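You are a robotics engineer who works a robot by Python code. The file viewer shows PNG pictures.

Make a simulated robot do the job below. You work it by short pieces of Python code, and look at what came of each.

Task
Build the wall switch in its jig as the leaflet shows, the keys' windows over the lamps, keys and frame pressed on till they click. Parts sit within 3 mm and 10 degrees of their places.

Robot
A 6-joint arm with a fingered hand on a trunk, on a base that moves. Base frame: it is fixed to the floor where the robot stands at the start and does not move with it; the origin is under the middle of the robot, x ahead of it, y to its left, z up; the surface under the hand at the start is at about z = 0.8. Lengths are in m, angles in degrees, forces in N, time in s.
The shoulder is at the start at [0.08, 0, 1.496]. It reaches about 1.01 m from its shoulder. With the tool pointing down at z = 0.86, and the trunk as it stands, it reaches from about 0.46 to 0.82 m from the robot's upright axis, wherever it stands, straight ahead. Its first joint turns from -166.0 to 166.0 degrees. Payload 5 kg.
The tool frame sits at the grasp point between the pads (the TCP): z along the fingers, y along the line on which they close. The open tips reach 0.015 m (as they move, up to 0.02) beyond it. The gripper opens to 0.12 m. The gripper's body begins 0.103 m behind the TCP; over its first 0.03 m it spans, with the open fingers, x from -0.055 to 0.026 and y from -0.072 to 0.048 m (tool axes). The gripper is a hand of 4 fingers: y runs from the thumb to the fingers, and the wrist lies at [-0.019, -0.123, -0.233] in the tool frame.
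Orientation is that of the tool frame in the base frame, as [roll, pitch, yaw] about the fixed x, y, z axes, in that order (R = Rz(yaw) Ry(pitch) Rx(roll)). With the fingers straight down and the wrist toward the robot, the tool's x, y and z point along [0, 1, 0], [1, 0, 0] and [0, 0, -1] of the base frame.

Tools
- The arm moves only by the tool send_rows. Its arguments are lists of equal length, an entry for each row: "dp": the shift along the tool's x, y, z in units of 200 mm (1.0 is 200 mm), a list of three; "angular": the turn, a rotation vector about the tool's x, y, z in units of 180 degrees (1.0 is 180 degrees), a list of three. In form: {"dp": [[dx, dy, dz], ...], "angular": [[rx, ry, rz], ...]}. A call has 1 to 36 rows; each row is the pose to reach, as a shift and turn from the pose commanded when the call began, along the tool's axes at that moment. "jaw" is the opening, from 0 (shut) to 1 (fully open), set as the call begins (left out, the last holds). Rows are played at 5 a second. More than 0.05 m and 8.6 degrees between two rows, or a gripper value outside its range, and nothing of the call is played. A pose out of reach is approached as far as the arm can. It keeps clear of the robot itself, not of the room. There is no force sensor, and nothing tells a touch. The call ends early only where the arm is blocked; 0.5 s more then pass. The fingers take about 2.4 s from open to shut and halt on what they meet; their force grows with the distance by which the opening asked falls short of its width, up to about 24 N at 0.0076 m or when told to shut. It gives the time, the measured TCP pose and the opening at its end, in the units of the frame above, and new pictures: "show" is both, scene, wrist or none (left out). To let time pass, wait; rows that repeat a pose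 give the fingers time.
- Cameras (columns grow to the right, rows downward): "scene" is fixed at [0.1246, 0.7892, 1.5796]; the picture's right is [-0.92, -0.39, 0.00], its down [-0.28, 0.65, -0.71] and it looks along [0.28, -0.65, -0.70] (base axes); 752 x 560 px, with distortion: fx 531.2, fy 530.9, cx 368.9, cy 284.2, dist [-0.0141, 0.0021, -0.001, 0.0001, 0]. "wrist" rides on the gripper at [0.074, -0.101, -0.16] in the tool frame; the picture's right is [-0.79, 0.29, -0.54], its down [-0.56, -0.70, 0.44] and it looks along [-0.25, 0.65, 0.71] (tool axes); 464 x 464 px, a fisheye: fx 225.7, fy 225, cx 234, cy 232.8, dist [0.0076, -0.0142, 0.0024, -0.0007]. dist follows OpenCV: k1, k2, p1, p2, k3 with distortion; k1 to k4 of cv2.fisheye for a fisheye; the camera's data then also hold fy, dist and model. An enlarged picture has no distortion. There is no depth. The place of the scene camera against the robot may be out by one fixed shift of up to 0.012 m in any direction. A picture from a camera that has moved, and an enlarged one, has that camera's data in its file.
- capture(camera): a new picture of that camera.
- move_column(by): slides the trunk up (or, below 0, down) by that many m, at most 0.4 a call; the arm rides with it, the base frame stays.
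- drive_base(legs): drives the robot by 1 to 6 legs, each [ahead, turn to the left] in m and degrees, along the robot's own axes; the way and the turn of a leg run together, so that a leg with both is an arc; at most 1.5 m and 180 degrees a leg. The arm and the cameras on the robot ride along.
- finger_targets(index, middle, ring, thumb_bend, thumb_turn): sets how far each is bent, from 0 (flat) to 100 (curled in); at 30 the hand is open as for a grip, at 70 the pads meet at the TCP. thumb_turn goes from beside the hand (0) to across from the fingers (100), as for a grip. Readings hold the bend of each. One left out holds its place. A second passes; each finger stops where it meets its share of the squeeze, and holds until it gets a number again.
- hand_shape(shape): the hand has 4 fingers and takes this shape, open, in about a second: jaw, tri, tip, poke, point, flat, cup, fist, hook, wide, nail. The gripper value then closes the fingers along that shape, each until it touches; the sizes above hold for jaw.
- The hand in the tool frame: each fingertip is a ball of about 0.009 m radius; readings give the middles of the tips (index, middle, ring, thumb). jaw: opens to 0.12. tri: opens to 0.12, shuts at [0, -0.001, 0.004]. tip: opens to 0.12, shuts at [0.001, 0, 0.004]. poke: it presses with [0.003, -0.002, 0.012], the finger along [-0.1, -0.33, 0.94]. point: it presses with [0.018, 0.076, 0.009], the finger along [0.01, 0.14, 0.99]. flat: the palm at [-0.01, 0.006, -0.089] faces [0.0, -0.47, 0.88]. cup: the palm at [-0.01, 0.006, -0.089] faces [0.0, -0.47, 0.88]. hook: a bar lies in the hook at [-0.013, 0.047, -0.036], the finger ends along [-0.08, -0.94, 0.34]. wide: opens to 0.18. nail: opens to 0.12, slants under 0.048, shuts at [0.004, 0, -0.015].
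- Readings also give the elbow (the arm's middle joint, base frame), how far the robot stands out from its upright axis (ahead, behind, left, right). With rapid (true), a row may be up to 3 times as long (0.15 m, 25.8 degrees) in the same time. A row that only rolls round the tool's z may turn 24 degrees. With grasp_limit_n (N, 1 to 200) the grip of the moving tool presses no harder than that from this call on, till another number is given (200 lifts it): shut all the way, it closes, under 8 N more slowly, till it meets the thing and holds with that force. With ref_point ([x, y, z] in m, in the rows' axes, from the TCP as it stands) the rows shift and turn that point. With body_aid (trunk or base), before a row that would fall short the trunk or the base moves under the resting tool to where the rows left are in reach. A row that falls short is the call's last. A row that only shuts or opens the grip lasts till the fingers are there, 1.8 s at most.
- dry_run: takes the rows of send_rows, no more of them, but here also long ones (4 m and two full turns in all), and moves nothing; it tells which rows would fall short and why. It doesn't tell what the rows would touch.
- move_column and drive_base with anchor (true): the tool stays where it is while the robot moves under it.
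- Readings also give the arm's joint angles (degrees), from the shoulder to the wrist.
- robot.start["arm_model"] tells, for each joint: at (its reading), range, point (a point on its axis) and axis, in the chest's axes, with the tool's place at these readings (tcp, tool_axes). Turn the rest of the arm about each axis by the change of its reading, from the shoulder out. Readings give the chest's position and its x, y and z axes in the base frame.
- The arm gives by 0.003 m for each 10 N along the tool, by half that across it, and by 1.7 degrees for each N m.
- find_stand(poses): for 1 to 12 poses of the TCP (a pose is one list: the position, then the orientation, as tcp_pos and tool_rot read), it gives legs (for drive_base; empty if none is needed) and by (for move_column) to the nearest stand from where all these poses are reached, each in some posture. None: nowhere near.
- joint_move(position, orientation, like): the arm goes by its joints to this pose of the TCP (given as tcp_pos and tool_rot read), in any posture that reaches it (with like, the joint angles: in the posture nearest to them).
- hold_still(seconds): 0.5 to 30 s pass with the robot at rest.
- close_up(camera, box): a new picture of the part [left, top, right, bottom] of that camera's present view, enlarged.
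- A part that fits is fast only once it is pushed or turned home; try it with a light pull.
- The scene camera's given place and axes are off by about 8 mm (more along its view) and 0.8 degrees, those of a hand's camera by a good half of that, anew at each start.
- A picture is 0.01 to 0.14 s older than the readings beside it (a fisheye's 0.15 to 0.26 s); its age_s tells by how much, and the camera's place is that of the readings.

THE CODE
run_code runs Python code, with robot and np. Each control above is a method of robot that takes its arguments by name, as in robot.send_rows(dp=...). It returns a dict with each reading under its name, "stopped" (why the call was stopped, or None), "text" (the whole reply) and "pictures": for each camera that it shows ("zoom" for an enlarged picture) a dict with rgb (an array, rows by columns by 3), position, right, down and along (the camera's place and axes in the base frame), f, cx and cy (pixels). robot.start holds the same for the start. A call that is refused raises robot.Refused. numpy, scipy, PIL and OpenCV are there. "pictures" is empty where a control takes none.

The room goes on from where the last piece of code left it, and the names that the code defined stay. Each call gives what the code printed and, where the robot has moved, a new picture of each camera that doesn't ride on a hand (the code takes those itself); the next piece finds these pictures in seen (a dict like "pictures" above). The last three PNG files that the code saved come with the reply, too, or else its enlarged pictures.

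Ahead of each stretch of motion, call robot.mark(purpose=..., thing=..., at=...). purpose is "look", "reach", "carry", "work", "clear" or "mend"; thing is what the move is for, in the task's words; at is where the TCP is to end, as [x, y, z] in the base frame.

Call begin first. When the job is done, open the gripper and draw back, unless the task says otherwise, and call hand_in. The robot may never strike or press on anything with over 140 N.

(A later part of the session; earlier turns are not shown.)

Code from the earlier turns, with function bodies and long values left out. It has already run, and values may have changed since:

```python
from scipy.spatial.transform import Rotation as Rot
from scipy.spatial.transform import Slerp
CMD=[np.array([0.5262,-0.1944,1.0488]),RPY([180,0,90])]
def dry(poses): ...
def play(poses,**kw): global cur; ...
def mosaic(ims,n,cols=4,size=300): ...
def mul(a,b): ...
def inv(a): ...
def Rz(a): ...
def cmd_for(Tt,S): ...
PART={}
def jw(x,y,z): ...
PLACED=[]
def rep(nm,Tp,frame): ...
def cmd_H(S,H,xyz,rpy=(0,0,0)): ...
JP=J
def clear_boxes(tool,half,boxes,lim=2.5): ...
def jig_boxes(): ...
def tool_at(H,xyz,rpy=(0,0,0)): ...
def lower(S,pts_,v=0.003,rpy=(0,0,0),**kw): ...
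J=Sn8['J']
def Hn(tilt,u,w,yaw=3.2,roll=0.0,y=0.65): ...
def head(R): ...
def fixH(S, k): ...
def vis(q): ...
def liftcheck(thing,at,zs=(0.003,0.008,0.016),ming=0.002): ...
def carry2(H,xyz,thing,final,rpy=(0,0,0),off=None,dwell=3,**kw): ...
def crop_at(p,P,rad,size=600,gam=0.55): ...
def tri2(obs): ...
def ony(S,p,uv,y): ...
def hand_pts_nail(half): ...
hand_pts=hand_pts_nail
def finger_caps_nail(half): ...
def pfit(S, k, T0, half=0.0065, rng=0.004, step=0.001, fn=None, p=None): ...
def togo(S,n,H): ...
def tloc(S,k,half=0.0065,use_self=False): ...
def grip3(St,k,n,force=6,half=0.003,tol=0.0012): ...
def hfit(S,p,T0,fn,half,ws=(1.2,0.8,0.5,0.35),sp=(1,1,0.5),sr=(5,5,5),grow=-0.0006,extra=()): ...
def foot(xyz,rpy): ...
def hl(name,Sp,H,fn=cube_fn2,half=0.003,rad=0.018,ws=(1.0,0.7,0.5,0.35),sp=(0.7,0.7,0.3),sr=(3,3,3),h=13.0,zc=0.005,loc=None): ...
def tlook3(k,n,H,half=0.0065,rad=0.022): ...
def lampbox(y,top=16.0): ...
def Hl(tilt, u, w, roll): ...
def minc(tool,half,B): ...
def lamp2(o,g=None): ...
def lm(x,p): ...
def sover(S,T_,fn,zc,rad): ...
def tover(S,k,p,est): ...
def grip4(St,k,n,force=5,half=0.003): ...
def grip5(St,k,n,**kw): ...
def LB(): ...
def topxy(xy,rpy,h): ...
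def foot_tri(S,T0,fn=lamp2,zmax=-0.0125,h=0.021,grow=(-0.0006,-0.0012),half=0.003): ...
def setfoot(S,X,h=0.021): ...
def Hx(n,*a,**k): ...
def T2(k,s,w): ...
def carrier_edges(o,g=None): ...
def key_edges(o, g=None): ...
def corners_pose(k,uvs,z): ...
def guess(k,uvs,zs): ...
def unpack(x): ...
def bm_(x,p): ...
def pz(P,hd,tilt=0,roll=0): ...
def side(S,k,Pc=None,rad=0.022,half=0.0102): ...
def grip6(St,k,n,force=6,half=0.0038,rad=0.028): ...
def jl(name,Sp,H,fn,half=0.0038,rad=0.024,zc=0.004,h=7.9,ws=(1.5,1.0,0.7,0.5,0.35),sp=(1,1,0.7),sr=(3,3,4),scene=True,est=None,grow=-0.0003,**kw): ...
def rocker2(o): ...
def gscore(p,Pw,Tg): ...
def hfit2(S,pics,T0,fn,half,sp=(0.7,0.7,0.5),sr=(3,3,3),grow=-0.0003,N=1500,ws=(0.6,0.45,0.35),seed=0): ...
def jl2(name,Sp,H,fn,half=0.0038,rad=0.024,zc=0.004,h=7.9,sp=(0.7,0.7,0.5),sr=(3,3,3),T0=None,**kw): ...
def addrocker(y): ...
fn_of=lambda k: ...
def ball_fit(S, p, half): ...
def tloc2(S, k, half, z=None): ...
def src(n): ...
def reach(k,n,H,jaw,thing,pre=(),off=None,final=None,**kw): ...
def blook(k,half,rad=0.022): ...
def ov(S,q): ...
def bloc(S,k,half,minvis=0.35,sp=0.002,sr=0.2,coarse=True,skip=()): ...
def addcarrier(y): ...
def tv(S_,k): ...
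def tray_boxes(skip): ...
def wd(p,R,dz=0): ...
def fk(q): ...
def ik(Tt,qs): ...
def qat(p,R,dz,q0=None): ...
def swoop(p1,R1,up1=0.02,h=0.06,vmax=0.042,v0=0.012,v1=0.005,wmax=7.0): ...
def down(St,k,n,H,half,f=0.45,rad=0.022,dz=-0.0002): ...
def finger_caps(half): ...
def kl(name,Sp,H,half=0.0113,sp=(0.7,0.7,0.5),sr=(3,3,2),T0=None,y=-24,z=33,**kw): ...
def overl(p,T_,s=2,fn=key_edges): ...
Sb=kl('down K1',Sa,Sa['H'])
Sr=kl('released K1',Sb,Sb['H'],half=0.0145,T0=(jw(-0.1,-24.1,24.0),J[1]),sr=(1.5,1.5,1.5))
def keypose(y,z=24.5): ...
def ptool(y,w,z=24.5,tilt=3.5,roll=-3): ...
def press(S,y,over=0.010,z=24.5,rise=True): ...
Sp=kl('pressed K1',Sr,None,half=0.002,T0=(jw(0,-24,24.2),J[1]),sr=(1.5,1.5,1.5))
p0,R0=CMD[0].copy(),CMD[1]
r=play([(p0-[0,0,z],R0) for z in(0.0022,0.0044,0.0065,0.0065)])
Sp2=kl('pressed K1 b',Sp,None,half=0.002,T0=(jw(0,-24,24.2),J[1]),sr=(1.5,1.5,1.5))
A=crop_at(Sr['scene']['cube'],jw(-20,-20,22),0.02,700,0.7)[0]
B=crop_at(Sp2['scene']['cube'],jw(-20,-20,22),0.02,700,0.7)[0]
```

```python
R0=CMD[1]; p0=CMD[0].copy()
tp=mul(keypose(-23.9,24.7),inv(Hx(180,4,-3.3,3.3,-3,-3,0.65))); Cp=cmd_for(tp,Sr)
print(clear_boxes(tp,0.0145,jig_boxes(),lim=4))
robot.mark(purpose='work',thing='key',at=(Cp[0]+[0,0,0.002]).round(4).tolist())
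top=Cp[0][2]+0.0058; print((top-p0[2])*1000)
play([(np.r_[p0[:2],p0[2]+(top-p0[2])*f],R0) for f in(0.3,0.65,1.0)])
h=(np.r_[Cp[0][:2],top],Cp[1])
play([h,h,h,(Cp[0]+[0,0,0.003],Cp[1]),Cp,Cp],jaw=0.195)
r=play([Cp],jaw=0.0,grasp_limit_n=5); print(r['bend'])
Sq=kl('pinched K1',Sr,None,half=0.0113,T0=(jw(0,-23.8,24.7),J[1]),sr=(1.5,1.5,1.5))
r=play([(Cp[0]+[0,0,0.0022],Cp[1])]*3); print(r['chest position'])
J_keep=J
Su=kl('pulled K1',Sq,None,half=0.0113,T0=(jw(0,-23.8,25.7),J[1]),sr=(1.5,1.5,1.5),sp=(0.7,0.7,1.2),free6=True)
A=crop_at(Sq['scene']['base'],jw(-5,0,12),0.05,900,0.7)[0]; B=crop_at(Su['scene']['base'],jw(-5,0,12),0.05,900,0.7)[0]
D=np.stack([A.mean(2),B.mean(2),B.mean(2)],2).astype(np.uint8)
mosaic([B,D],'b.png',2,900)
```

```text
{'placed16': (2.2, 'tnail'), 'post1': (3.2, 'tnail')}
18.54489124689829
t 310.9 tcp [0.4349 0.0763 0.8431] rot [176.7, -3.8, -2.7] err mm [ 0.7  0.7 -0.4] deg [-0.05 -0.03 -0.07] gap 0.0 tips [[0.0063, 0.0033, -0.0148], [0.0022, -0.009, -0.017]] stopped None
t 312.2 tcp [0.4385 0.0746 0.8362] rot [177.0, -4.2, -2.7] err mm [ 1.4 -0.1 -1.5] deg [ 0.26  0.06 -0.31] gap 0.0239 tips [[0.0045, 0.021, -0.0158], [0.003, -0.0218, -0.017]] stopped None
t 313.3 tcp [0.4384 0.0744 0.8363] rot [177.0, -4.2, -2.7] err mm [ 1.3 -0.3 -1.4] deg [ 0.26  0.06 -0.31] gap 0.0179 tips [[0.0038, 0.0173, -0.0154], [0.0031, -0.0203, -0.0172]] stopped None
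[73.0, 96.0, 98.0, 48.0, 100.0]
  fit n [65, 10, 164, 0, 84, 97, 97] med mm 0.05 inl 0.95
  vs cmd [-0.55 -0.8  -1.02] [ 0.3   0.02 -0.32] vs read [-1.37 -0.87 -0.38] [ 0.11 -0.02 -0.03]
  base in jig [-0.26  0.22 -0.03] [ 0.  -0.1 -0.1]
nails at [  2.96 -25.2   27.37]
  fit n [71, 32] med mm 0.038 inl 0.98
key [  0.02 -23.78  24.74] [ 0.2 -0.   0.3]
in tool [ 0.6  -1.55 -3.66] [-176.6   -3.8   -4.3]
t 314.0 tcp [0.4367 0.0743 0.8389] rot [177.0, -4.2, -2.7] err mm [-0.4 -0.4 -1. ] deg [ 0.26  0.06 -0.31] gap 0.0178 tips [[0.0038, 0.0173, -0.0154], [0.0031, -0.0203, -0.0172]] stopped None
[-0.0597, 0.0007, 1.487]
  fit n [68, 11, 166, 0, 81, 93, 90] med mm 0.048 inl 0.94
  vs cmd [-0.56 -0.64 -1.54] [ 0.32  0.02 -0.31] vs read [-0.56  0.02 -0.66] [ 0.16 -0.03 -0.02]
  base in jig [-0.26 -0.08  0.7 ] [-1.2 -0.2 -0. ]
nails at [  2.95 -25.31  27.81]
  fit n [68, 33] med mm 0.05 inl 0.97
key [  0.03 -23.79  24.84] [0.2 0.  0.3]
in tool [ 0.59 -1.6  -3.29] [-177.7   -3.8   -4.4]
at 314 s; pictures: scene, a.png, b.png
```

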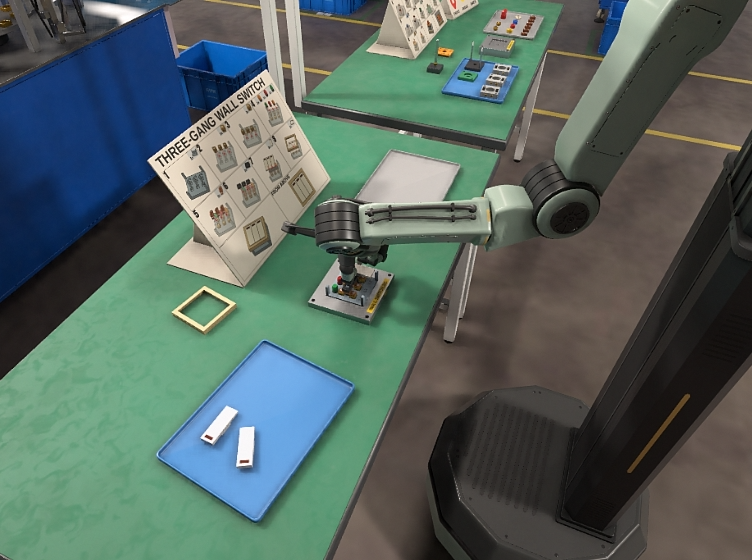

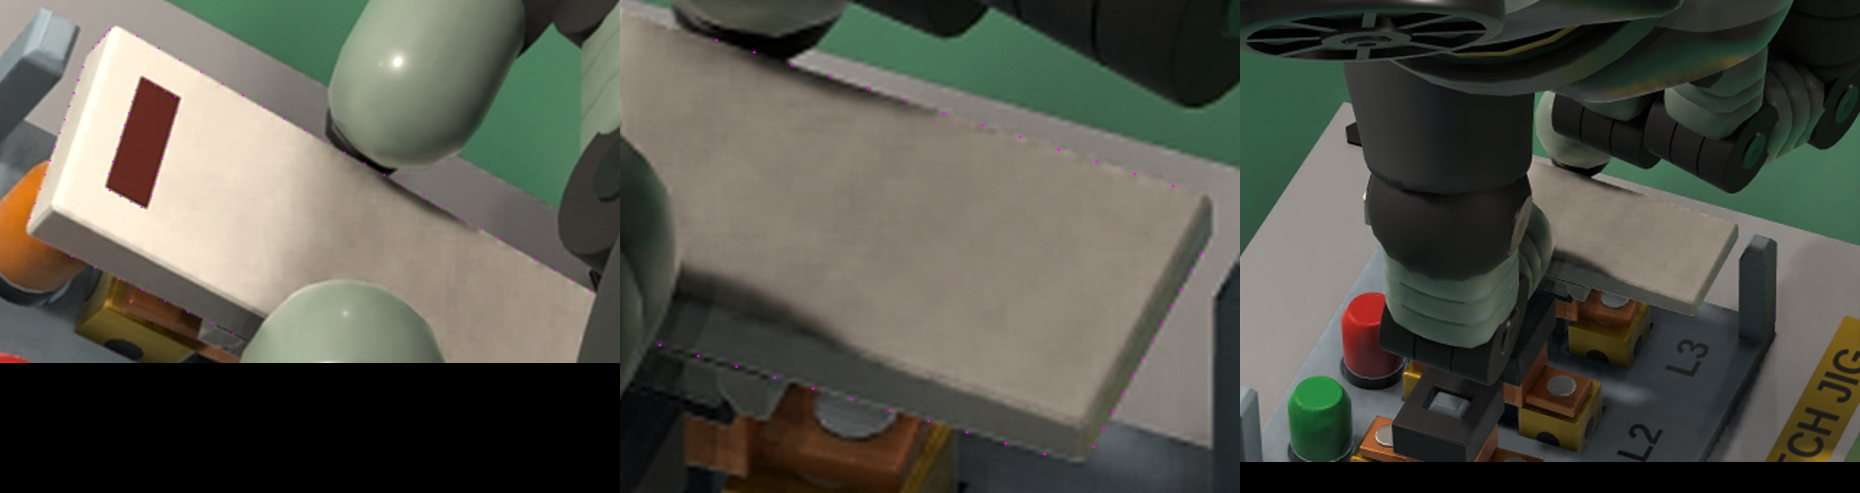

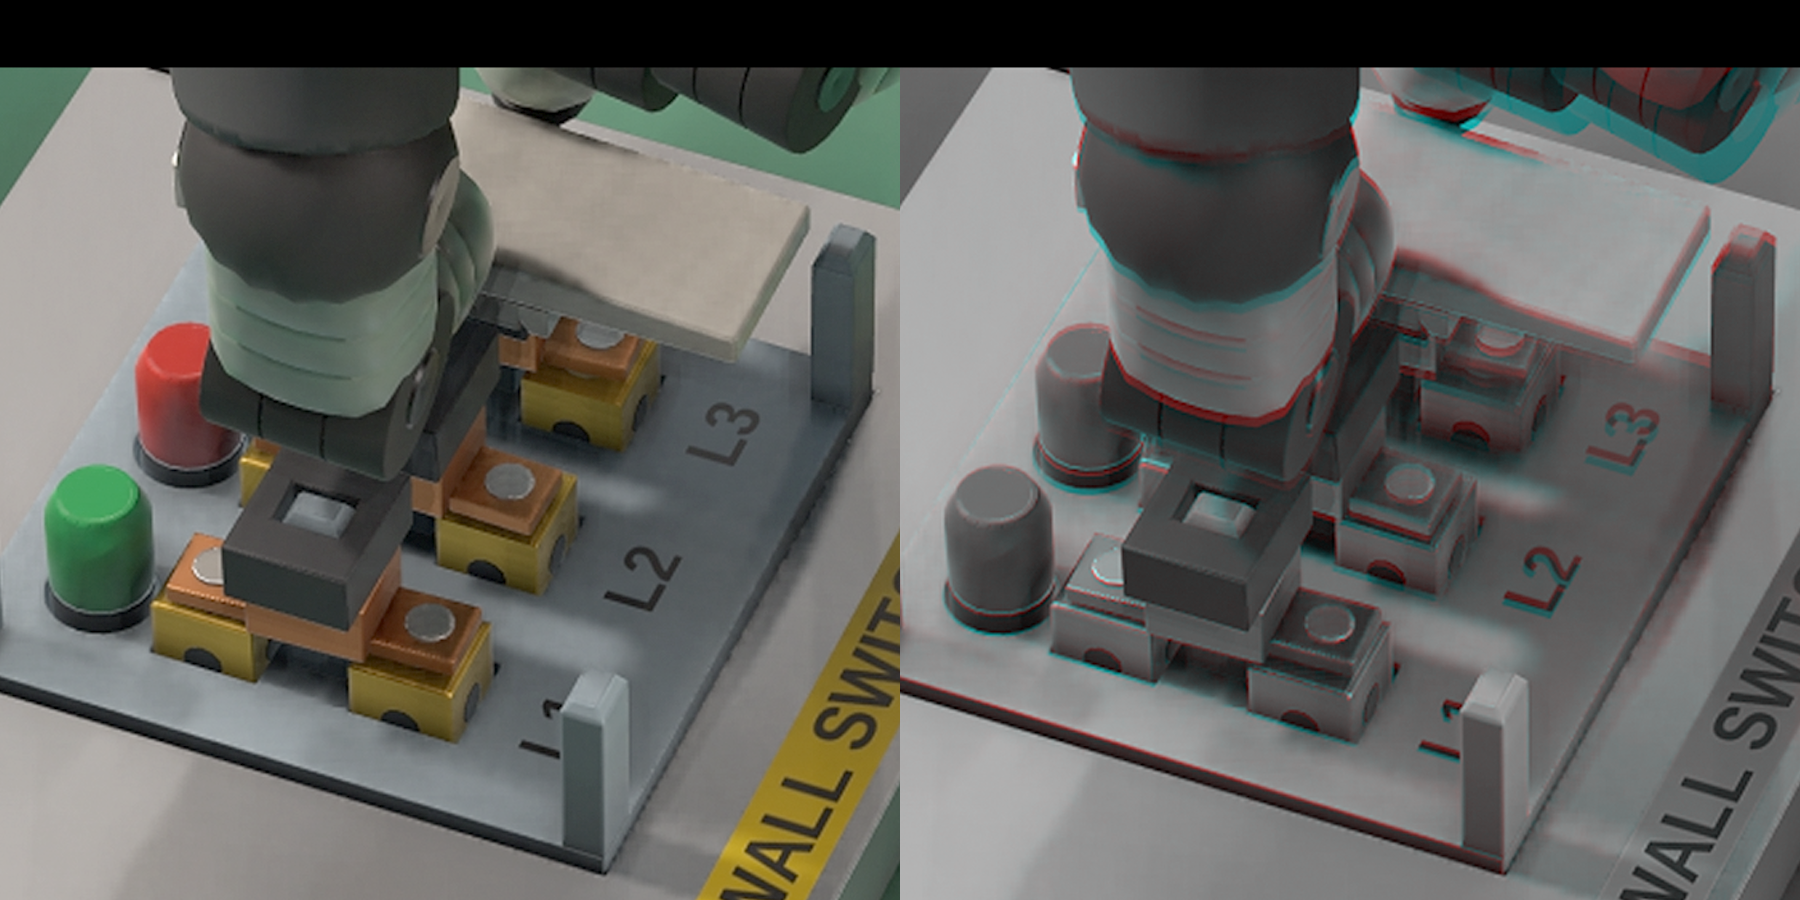

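```python
robot.mark(purpose='clear',thing='key',at=Cp[0].round(4).tolist())
play([(Cp[0]+[0,0,0.0002],Cp[1])])
r=play([(CMD[0],CMD[1])],jaw=0.195)
J=J_keep
Sr=kl('released K1 b',Sq,None,half=0.0145,T0=(jw(0,-23.8,24.7),J[1]),sr=(1.5,1.5,1.5),free6=True)
def addkey(y): PLACED.append((np.array([17,y,31.0])/1000,np.array([33.8,22.9,6.3])/1000)); PLACED.append((np.array([-17,y,29.3])/1000,np.array([33.8,22.9,4.6])/1000))
addkey(-24)
HK=Hn(4,-4.5,3.4,-3,-3.5,0.65)
for k in('K2','K3'):
    Tp=(PART[k][0],PART[k][1]*Rz(180)); tool=mul(Tp,inv(HK)); print(k,head(tool[1]),clear_boxes(tool,0.0145,tray_boxes(k),lim=5),round(wd(tool[0]+[0.0024,0,0],tool[1],0.102),4))
```

```text
t 314.5 tcp [0.4366 0.0753 0.837 ] rot [177.0, -4.2, -2.7] err mm [-0.5  0.6 -0.9] deg [ 0.26  0.06 -0.31] gap 0.018 tips [[0.0038, 0.0173, -0.0154], [0.0031, -0.0203, -0.0172]] stopped None
t 315.6 tcp [0.4376 0.076  0.8376] rot [177.0, -4.2, -2.7] err mm [ 0.5  1.3 -0.3] deg [ 0.26  0.06 -0.31] gap 0.0234 tips [[0.0037, 0.0202, -0.015], [0.0034, -0.0218, -0.0163]] stopped None
  fit n [60, 10, 148, 0, 79, 94, 90] med mm 0.049 inl 0.95
  vs cmd [-0.96  0.43 -0.61] [ 0.38 -0.05 -0.3 ] vs read [-0.79 -0.29 -0.39] [ 0.19 -0.11  0.03]
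  base in jig [-0.42  0.3  -0.11] [ 0.1 -0.1  0.1]
nails at [  2.63 -24.03  28.1 ]
  fit n [75, 30] med mm 0.037 inl 0.95
key [ -0.   -23.68  24.87] [ 0.4 -0.1  0.3]
in tool [ 0.92 -0.52 -3.  ] [-176.4   -3.9   -4.4]
K2 84.2 {'K3': (-0.7, 'thb')} 0.7279
K3 115.3 {} 0.6827
at 316 s; pictures: scene, a.png
```

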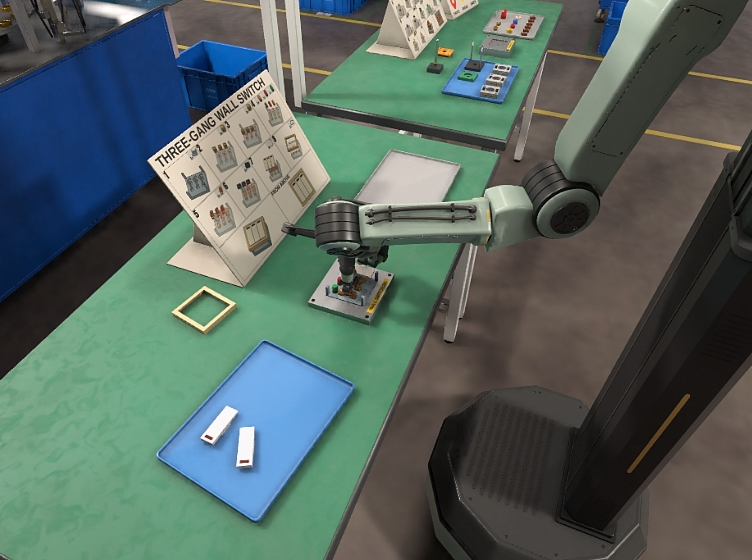

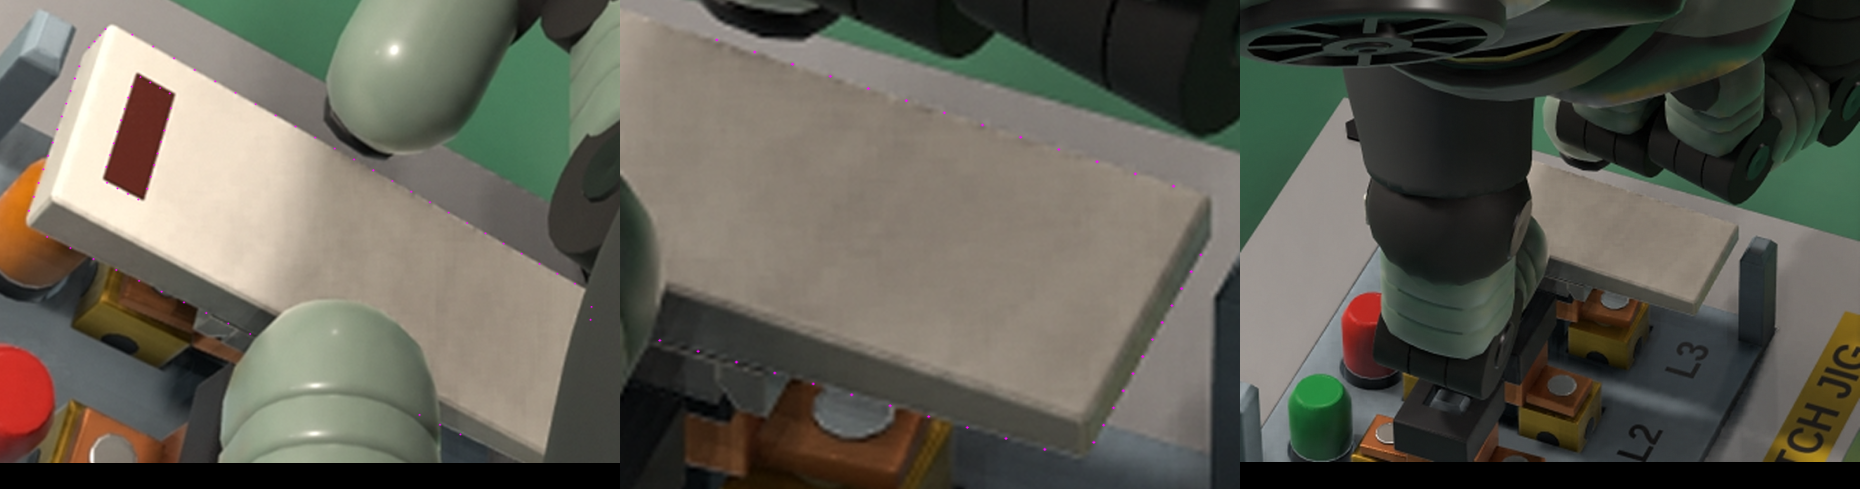

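```python
def flatJ():
    global J
    e=mul(inv(JP),J); J=mul(JP,(np.r_[e[0][:2],0],Rz(e[1].as_euler('xyz',degrees=True)[2])))
flatJ()
OFFB=np.array([-0.0024,0.0,-0.0005]); OFF1=np.array([-0.0003,-0.0002,-0.0002])
r=reach('K3',180,Hn(4,-4.5,9.5,-3,-3.5,0.65),None,'key',final=HK,off=OFFB,up0=0.018,up1=0.02,v0=0.008)
print(r['joint angles'],r['chest position'])
RD=np.array([-0.0028,-0.0006,-0.0005])
St=blook('K3',0.0145,rad=0.042); bloc(St,'K3',0.0145)
St['P']=pfit(St,'K3',PART['K3'],0.0145,rng=0.002); togo(St,180,HK)
mosaic(bloc.ims+[pfit.im,side(St,'K3',half=0.0145,rad=0.04)],'a.png',4,480)
```

```text
24 rows
t 320.6 tcp [0.4475 0.4825 0.81  ] rot [176.7, -4.1, 115.5] err mm [-0.8  0.1 -1.9] deg [ 0.    0.22 -0.08] gap 0.0241 tips [[0.005, 0.0205, -0.0148], [0.0034, -0.0218, -0.0163]] stopped None
[-50.8, 19.9, 0.0, 62.5, -18.7, -45.3, 35.6] [-0.0599, 0.0007, 1.487]
coarse [0.  0.5 0. ] ['K3']
  fit n [67] med mm 0.029 inl 1.0
  est [0.4449 0.4829 0.8109] vs cmd [-3.36  0.53 -1.01] [-0.09 -0.08 -0.12] vs est0 [-0.16 -0.29  0.21]
  est-read [-2.96 -0.39 -0.29] [-0.14 -0.29  0.02]
  fit n [69] med mm 0.03 inl 0.99
part moved [0. 0. 0.] -0.0
to go mm [ 0.97 -0.53 -5.59] deg [0.09 0.08 0.11] nails in part [-5.44  0.06  8.98]
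at 321 s; pictures: scene, a.png
```

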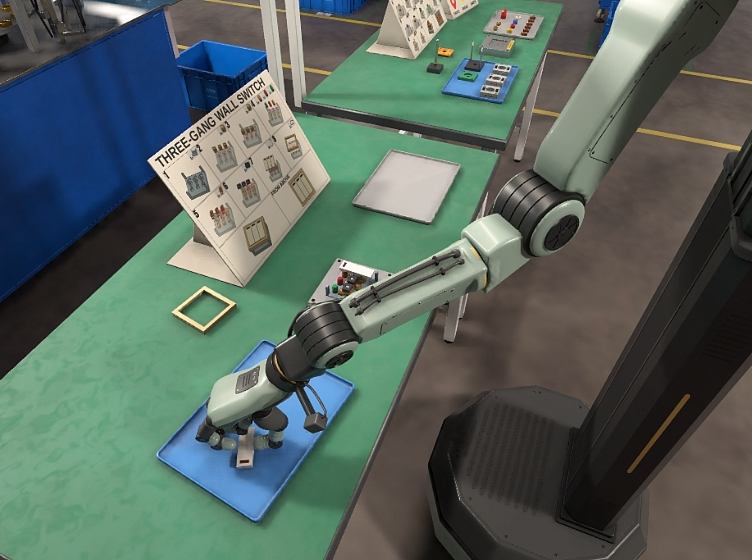

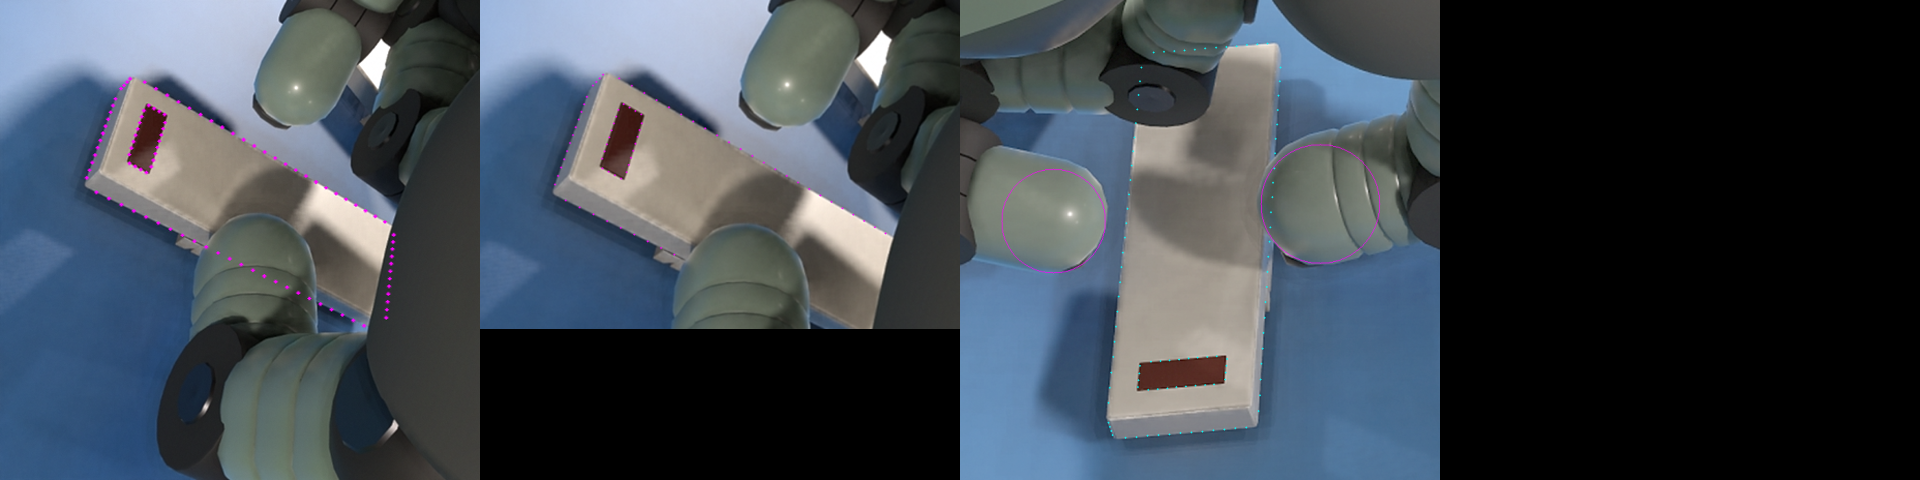

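```python
St2=down(St,'K3',180,HK,0.0145,rad=0.04,dz=-0.0003)
```

```text
t 321.6 tcp [0.4489 0.4825 0.8063] rot [176.7, -4.1, 115.5] err mm [-0.4  0.6  0.3] deg [ 0.    0.22 -0.08] gap 0.0241 tips [[0.005, 0.0205, -0.0148], [0.0034, -0.0218, -0.0163]] stopped None
[-0.06, 0.0007, 1.487]
coarse [0.5 0.  0. ] ['K3']
  fit n [65] med mm 0.03 inl 1.0
  est [0.4459 0.4824 0.8058] vs cmd [-3.36  0.47 -0.2 ] [-0.08 -0.11 -0.11] vs est0 [-0.49 -0.05  0.81]
  est-read [-3.01 -0.19 -0.21] [-0.11 -0.34  0.02]
  fit n [67] med mm 0.031 inl 1.0
part moved [ 0.01 -0.    0.  ] 0.0
to go mm [-0.    0.05 -0.51] deg [0.08 0.11 0.12] nails in part [-4.47  0.63  3.9 ]
at 322 s; pictures: scene, a.png
```

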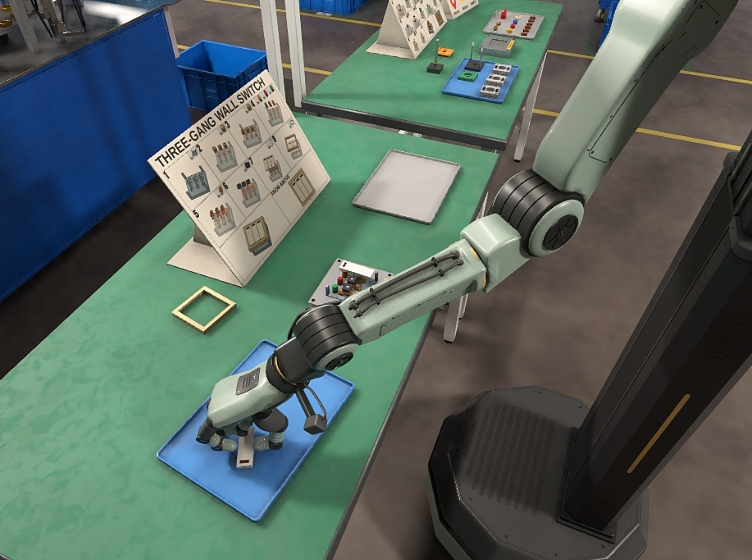

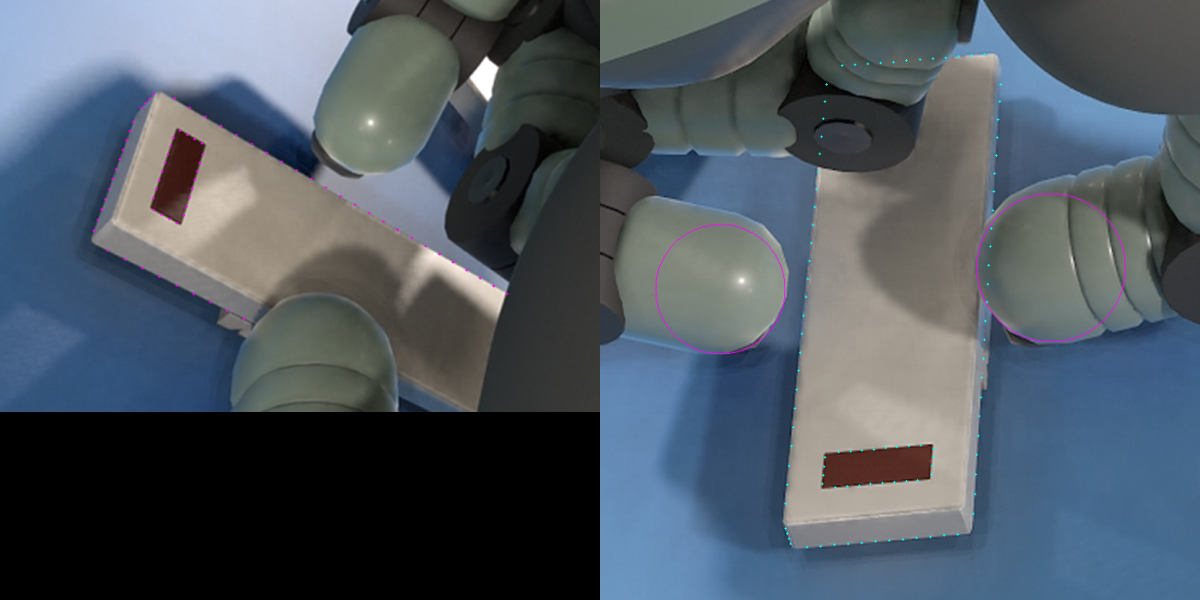

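```python
St2['d']=np.array([0,0,-0.0009]); St2['dR']=Rot.identity()
Sg=grip6(St2,'K3',180,force=7,half=0.0113,rad=0.042)
Tg=hfit2(Sg,[Sg['z']['K3']],Sg['P'],key_edges,0.0113,sp=(0.6,0.6,0.6),sr=(1.5,1.5,1.5)); rep('6dof in tool',Tg,Sg['est'])
Hk=mul(Sg['H'],(np.zeros(3),Rz(180))); rep('key in tool',Hk,(np.zeros(3),Rot.identity()))
```

```text
t 323.3 tcp [0.4496 0.4816 0.805 ] rot [176.7, -4.1, 115.5] err mm [ 0.3 -0.3 -0.1] deg [ 0.    0.22 -0.08] gap 0.0172 tips [[0.0052, 0.0175, -0.0143], [0.0031, -0.0204, -0.017]] stopped None
[73.0, 100.0, 100.0, 48.0, 100.0]
  fit n [66] med mm 0.035 inl 0.96
part moved [-0.47  0.21  0.  ] -0.4
in tool [-0.5  -1.08 -3.33] [176.2   3.7 177. ]
nails in part [-4.06  0.91  3.  ]
  fit n [68] med mm 0.03 inl 0.97
6dof in tool [-0.4  -1.36 -3.73] [-176.5   -3.8   -2.9]
key in tool [-0.5  -1.08 -3.33] [-176.2   -3.7   -3. ]
at 323 s; pictures: scene, a.png
```

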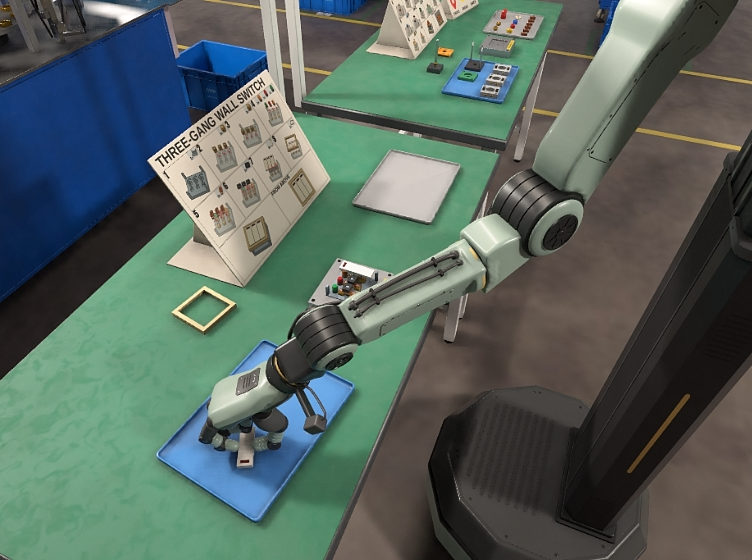

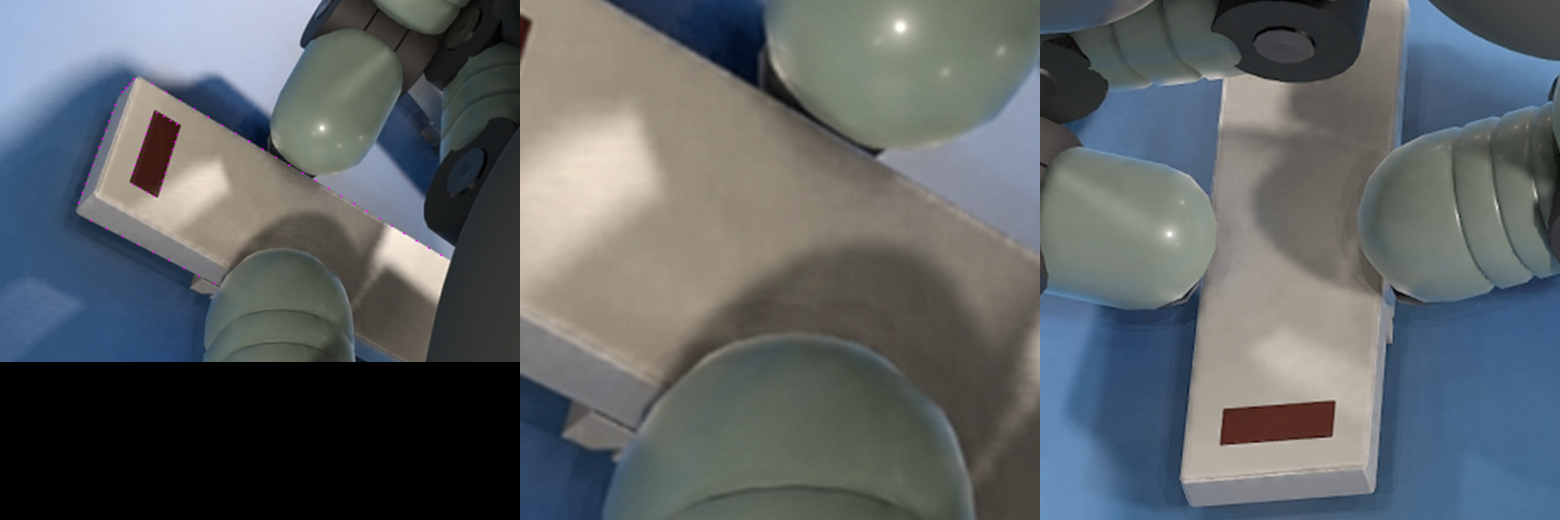

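```python
ok=liftcheck('key',tool_at(Hk,(0,0,27.5))[0]-OFF1,ming=0.012); print(ok)
if ok:
    carry2(Hk,(0,0.5,36.0),'key',(0,0,27.5),off=OFF1,up0=0.015,up1=0.010)
    print(cur['joint angles'],cur['chest position'])
    Sa=kl('hover K3',Sr,Hk,ws=(2.5,1.8,1.2,0.8,0.5,0.4))
    T_=hfit2(Sa,[Sa['z']['cube']],Sa['T'],key_edges,0.0113,sp=(0.5,0.5,0.5),sr=(3,3,2)); rep('wrist only',T_,J)
```

```text
t 324.4 tcp [0.4489 0.4811 0.8213] rot [176.7, -4.1, 115.5] err mm [-0.4 -0.8  0.2] deg [ 0.    0.22 -0.08] gap 0.0172 tips [[0.0052, 0.0175, -0.0143], [0.0031, -0.0204, -0.017]] stopped None
True
25 rows
t 329.5 tcp [0.4375 0.0991 0.8471] rot [176.4, -4.0, -1.4] err mm [ 0.2  0.3 -1.4] deg [-0.01 -0.1   0.14] gap 0.0168 tips [[0.0052, 0.0158, -0.0156], [0.0035, -0.0201, -0.0159]] stopped None
[-31.5, 10.5, 0.0, 82.0, -37.7, -110.0, 116.5] [-0.0599, 0.0007, 1.487]
  fit n [57, 2, 114, 0, 70, 79, 82] med mm 0.038 inl 0.94
  vs cmd [ 0.08 -0.33 -0.7 ] [0.14 0.08 0.18] vs read [-0.34 -1.    0.27] [0.16 0.19 0.01]
  base in jig [-0.45  0.38 -0.02] [-0. -0.  0.]
nails at [ 4.48 -0.64 38.53]
  fit n [65, 34] med mm 0.057 inl 0.88
key [ 0.2   0.75 35.07] [-3.8  6.4  1.7]
in tool [-0.76 -1.58 -2.91] [179.9  -9.9  -4.9]
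  fit n [69] med mm 0.055 inl 0.91
wrist only [ 0.35  1.25 35.77] [-2.3  6.6  1.6]
at 330 s; pictures: scene, a.png
```

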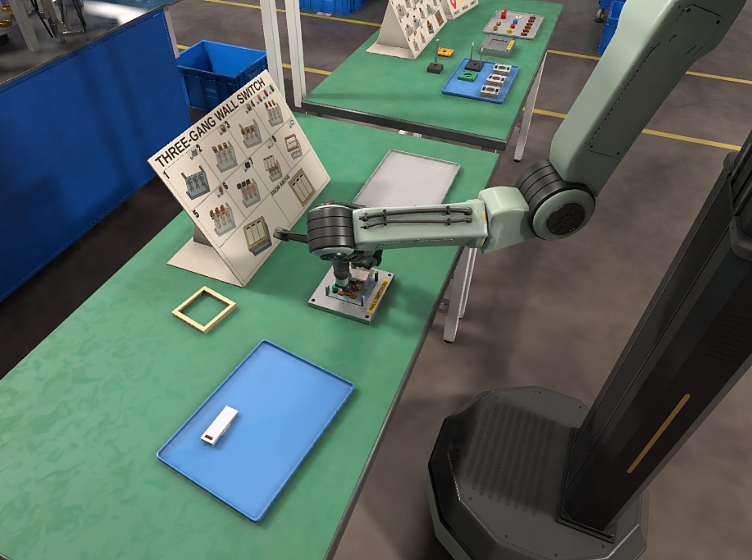

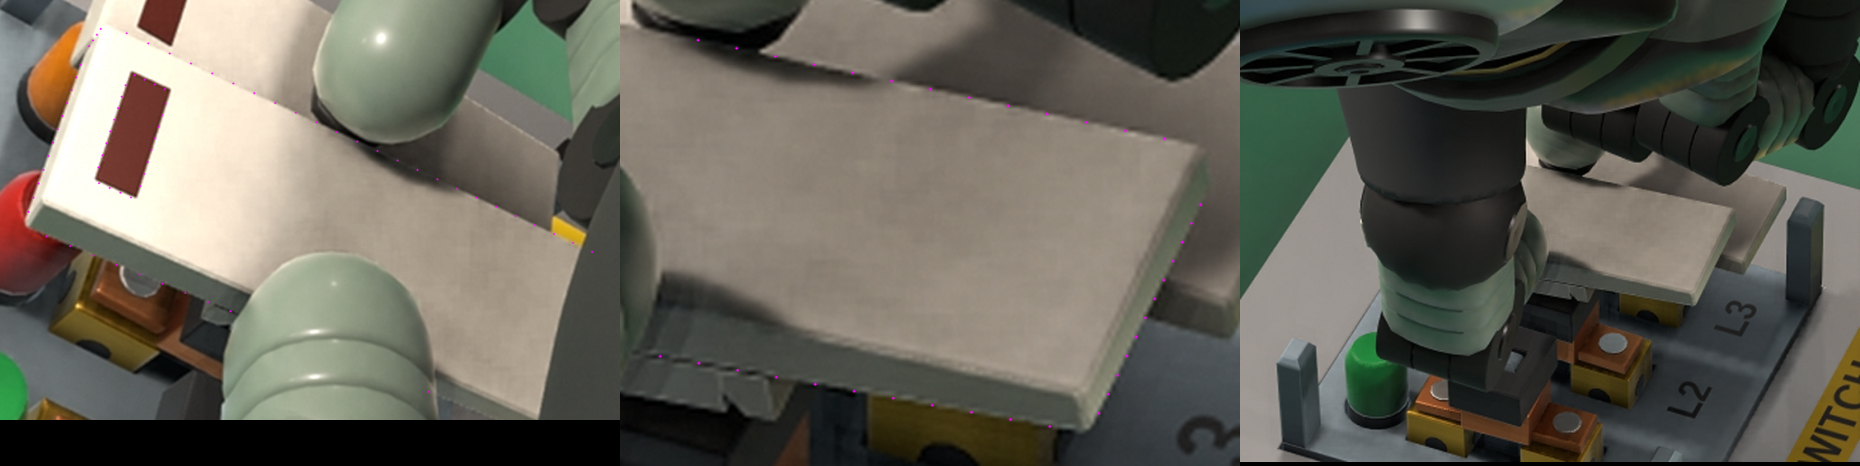

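```python
Sa['T']=(jw(0.25,0.9,35.3),J[1]*Rot.from_euler('xyz',(-3.0,6.5,1.65),degrees=True)); Sa['H']=mul(inv(Sa['est']),Sa['T'])
rp=(-1.0,0.3,0.2)
def nailgap(tool,half,yk):
    Tk=(jw(0,yk,24.75),J[1]); out={}
    for P,r_,nm in hand_pts(half):
        Q=Tk[1].inv().apply(tool[0]+tool[1].apply(P)-Tk[0]); ok=(np.abs(Q[:,1])<0.0115+r_*0.3)&(np.abs(Q[:,0])<0.034)
        if ok.any():
            g_=((Q[ok,2]-(0.0053+0.053*Q[ok,0]))-r_).min()*1000
            if g_<3: out[nm]=round(float(g_),1)
    return out
for z in(28.5,27.5): 
    tl=tool_at(Sa['H'],(0,0.25,z),rp); print(z,tl[1].as_euler('xyz',degrees=True).round(1),nailgap(tl,0.0113,-23.75),nailgap(tl,0.0145,-23.75))
print(dry([cmd_H(Sa,Sa['H'],(0,0.25,27.8),rp)[0]]))
r=lower(Sa,[(0,0.6,33.3),(0,0.3,30.5),(0,0.25,27.7)],v=0.0035,rpy=rp)
print(cur['chest position'])
Sb=kl('down K3',Sa,Sa['H'])
T_=hfit2(Sb,[Sb['z']['cube']],Sb['T'],key_edges,0.0113,sp=(0.5,0.5,0.5),sr=(3,3,2)); rep('wrist only',T_,J)
```

```text
28.5 [179.   -9.8  -3.2] {'idx': 1.9, 'inail': -0.4} {'idx': 1.9, 'inail': -0.3}
27.5 [179.   -9.8  -3.2] {'idx': 0.9, 'idx2': 2.4, 'inail': -1.4, 'idisc': 2.6} {'idx': 0.9, 'inail': -1.3}
every row is in reach
fingertips at the last pose, as now bent (base frame): [[0.439, 0.083, 0.856], [0.414, 0.103, 0.907], [0.392, 0.108, 0.912], [0.439, 0.119, 0.856]]
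t 330.6 tcp [0.4366 0.0993 0.8386] rot [178.8, -10.0, -3.3] err mm [-0.8  1.  -2.3] deg [-0.09 -0.06  0.07] gap 0.0169 tips [[0.0052, 0.0158, -0.0156], [0.0035, -0.0201, -0.0159]] stopped None
[-0.0604, 0.0004, 1.487]
  fit n [50, 2, 101, 0, 64, 82, 84] med mm 0.034 inl 0.95
  vs cmd [ 0.21 -0.09 -1.42] [ 0.19 -0.13  0.  ] vs read [ 0.11 -1.   -0.54] [ 0.31  0.02 -0.11]
  base in jig [-0.45  0.38 -0.01] [-0. -0.  0.]
nails at [ 3.93 -1.3  30.57]
  fit n [66, 21] med mm 0.044 inl 0.92
key [ 0.02  0.16 26.75] [0.5 0.3 0.5]
in tool [-0.82 -1.38 -2.95] [-177.7  -10.2   -5.3]
  fit n [70] med mm 0.047 inl 0.93
wrist only [ 0.11  0.45 27.07] [-0.3  0.1  0.2]
at 331 s; pictures: scene, a.png
```

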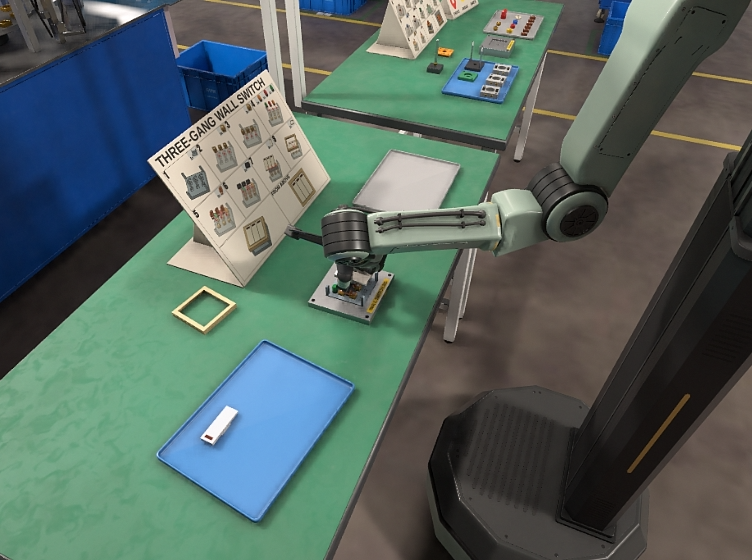

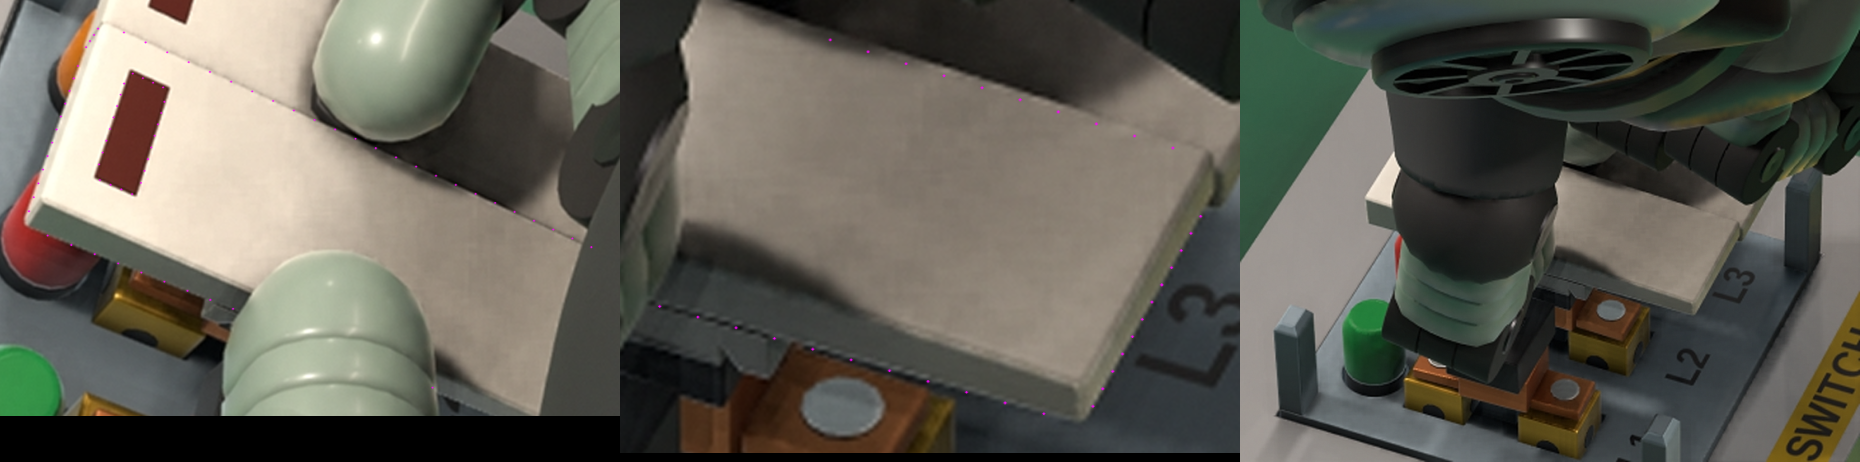

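```python
robot.mark(purpose='clear',thing='key',at=CMD[0].round(4).tolist())
r=play([(CMD[0],CMD[1])],jaw=0.195)
Sr=kl('released K3',Sb,None,half=0.0145,T0=(jw(0,0.2,25.7),J[1]),sr=(2,2,1.5),sp=(0.6,0.6,1.2))
T_=hfit2(Sr,[Sr['z']['cube']],Sr['T'],key_edges,0.0145,sp=(0.5,0.5,0.5),sr=(3,3,2)); rep('wrist only',T_,J)
```

```text
t 331.9 tcp [0.4368 0.0995 0.8385] rot [178.8, -10.0, -3.3] err mm [-0.6  1.2 -2.4] deg [-0.09 -0.06  0.07] gap 0.0237 tips [[0.0039, 0.0202, -0.0153], [0.0036, -0.0216, -0.0156]] stopped None
  fit n [44, 0, 99, 0, 62, 69, 72] med mm 0.036 inl 0.96
  vs cmd [-0.27 -0.21 -0.63] [ 0.24 -0.15  0.02] vs read [-0.58 -1.34  0.37] [ 0.37 -0.02 -0.09]
  base in jig [-0.46  0.38 -0.01] [-0. -0.  0.]
nails at [ 3.46 -1.41 31.36]
  fit n [68, 31] med mm 0.051 inl 0.95
key [-0.31  0.16 25.86] [ 0.3 -0.5 -1.1]
in tool [-0.99 -1.54 -1.28] [-178.2   -9.5   -3.7]
  fit n [67] med mm 0.036 inl 0.96
wrist only [-0.35  0.34 26.23] [ 2.1  0.1 -0.9]
at 332 s; pictures: scene, a.png
```

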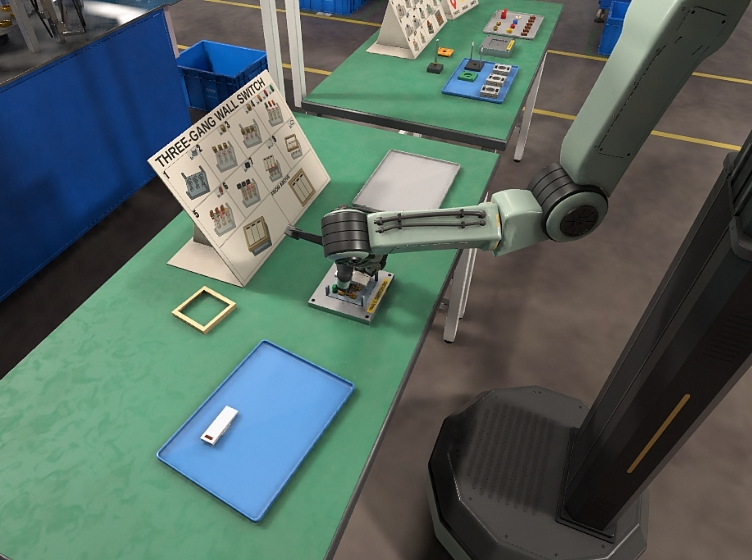

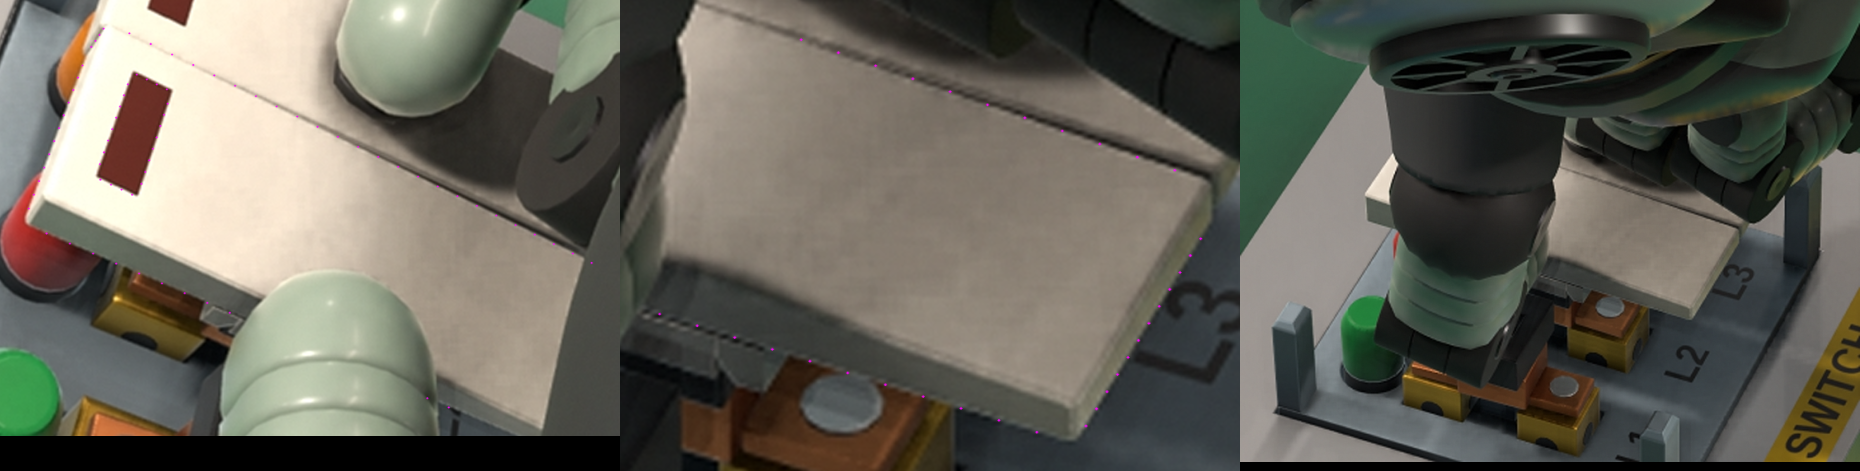

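```python
def press(S,y,over=0.010,z0=26.0,z=24.7,tilt=4.5):
    Hh_=cmd_for(ptool(y,8.7,z0,tilt),S); C0=cmd_for(ptool(y,5.2,z0,tilt),S); C=cmd_for(ptool(y,4.4,z,tilt),S); end=C[0]-[0,0,over]
    robot.mark(purpose='work',thing='key',at=end.round(4).tolist())
    mid=(np.r_[(CMD[0][:2]+Hh_[0][:2])/2,Hh_[0][2]],Slerp([0,1],Rot.concatenate([CMD[1],Hh_[1]]))(0.5))
    play([mid])
    P=[Hh_,Hh_,C0]+[(C0[0]+(end-C0[0])*f,C[1]) for f in(0.2,0.4,0.6,0.8,1,1)]
    r=play(P,jaw=0.0,grasp_limit_n=10); print(r['chest position'],r['bend']); return r
r=press(Sr,0)
Sp=kl('pressed K3',Sr,None,half=0.002,T0=(jw(0,0.2,25.0),J[1]),sr=(1.5,1.5,1.5),sp=(0.6,0.6,1.0))
```

```text
t 332.6 tcp [0.4364 0.0987 0.8443] rot [178.1, -7.2, -2.7] err mm [ 0.9 -0.3 -0.3] deg [ 0.29 -0.06  0.06] gap 0.0237 tips [[0.0039, 0.0202, -0.0153], [0.0036, -0.0216, -0.0156]] stopped None
t 334.6 tcp [0.4355 0.1016 0.8383] rot [177.0, -5.1, -2.1] err mm [1.8 1.8 9.3] deg [ 0.22 -0.74  0.03] gap 0.0 tips [[0.006, 0.0068, -0.0144], [0.002, -0.0097, -0.0166]] stopped None
[-0.0624, 0.0007, 1.4878] [76.0, 93.0, 95.0, 51.0, 100.0]
  fit n [54, 1, 126, 0, 67, 77, 78] med mm 0.049 inl 0.95
  vs cmd [0.77 2.07 9.73] [ 0.13 -0.58 -0.01] vs read [-0.53  0.16 -0.7 ] [-0.03  0.19 -0.05]
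  base in jig [-0.43  0.34 -0.01] [-0.  -0.   0.1]
nails at [ 1.51  2.82 29.49]
  fit n [61, 30] med mm 0.049 inl 0.96
key [ 0.01 -0.05 24.48] [-0.5 -0.2  1.3]
in tool [ 2.04  2.48 -0.97] [-177.    -4.5   -4.9]
at 335 s; pictures: scene, a.png
```

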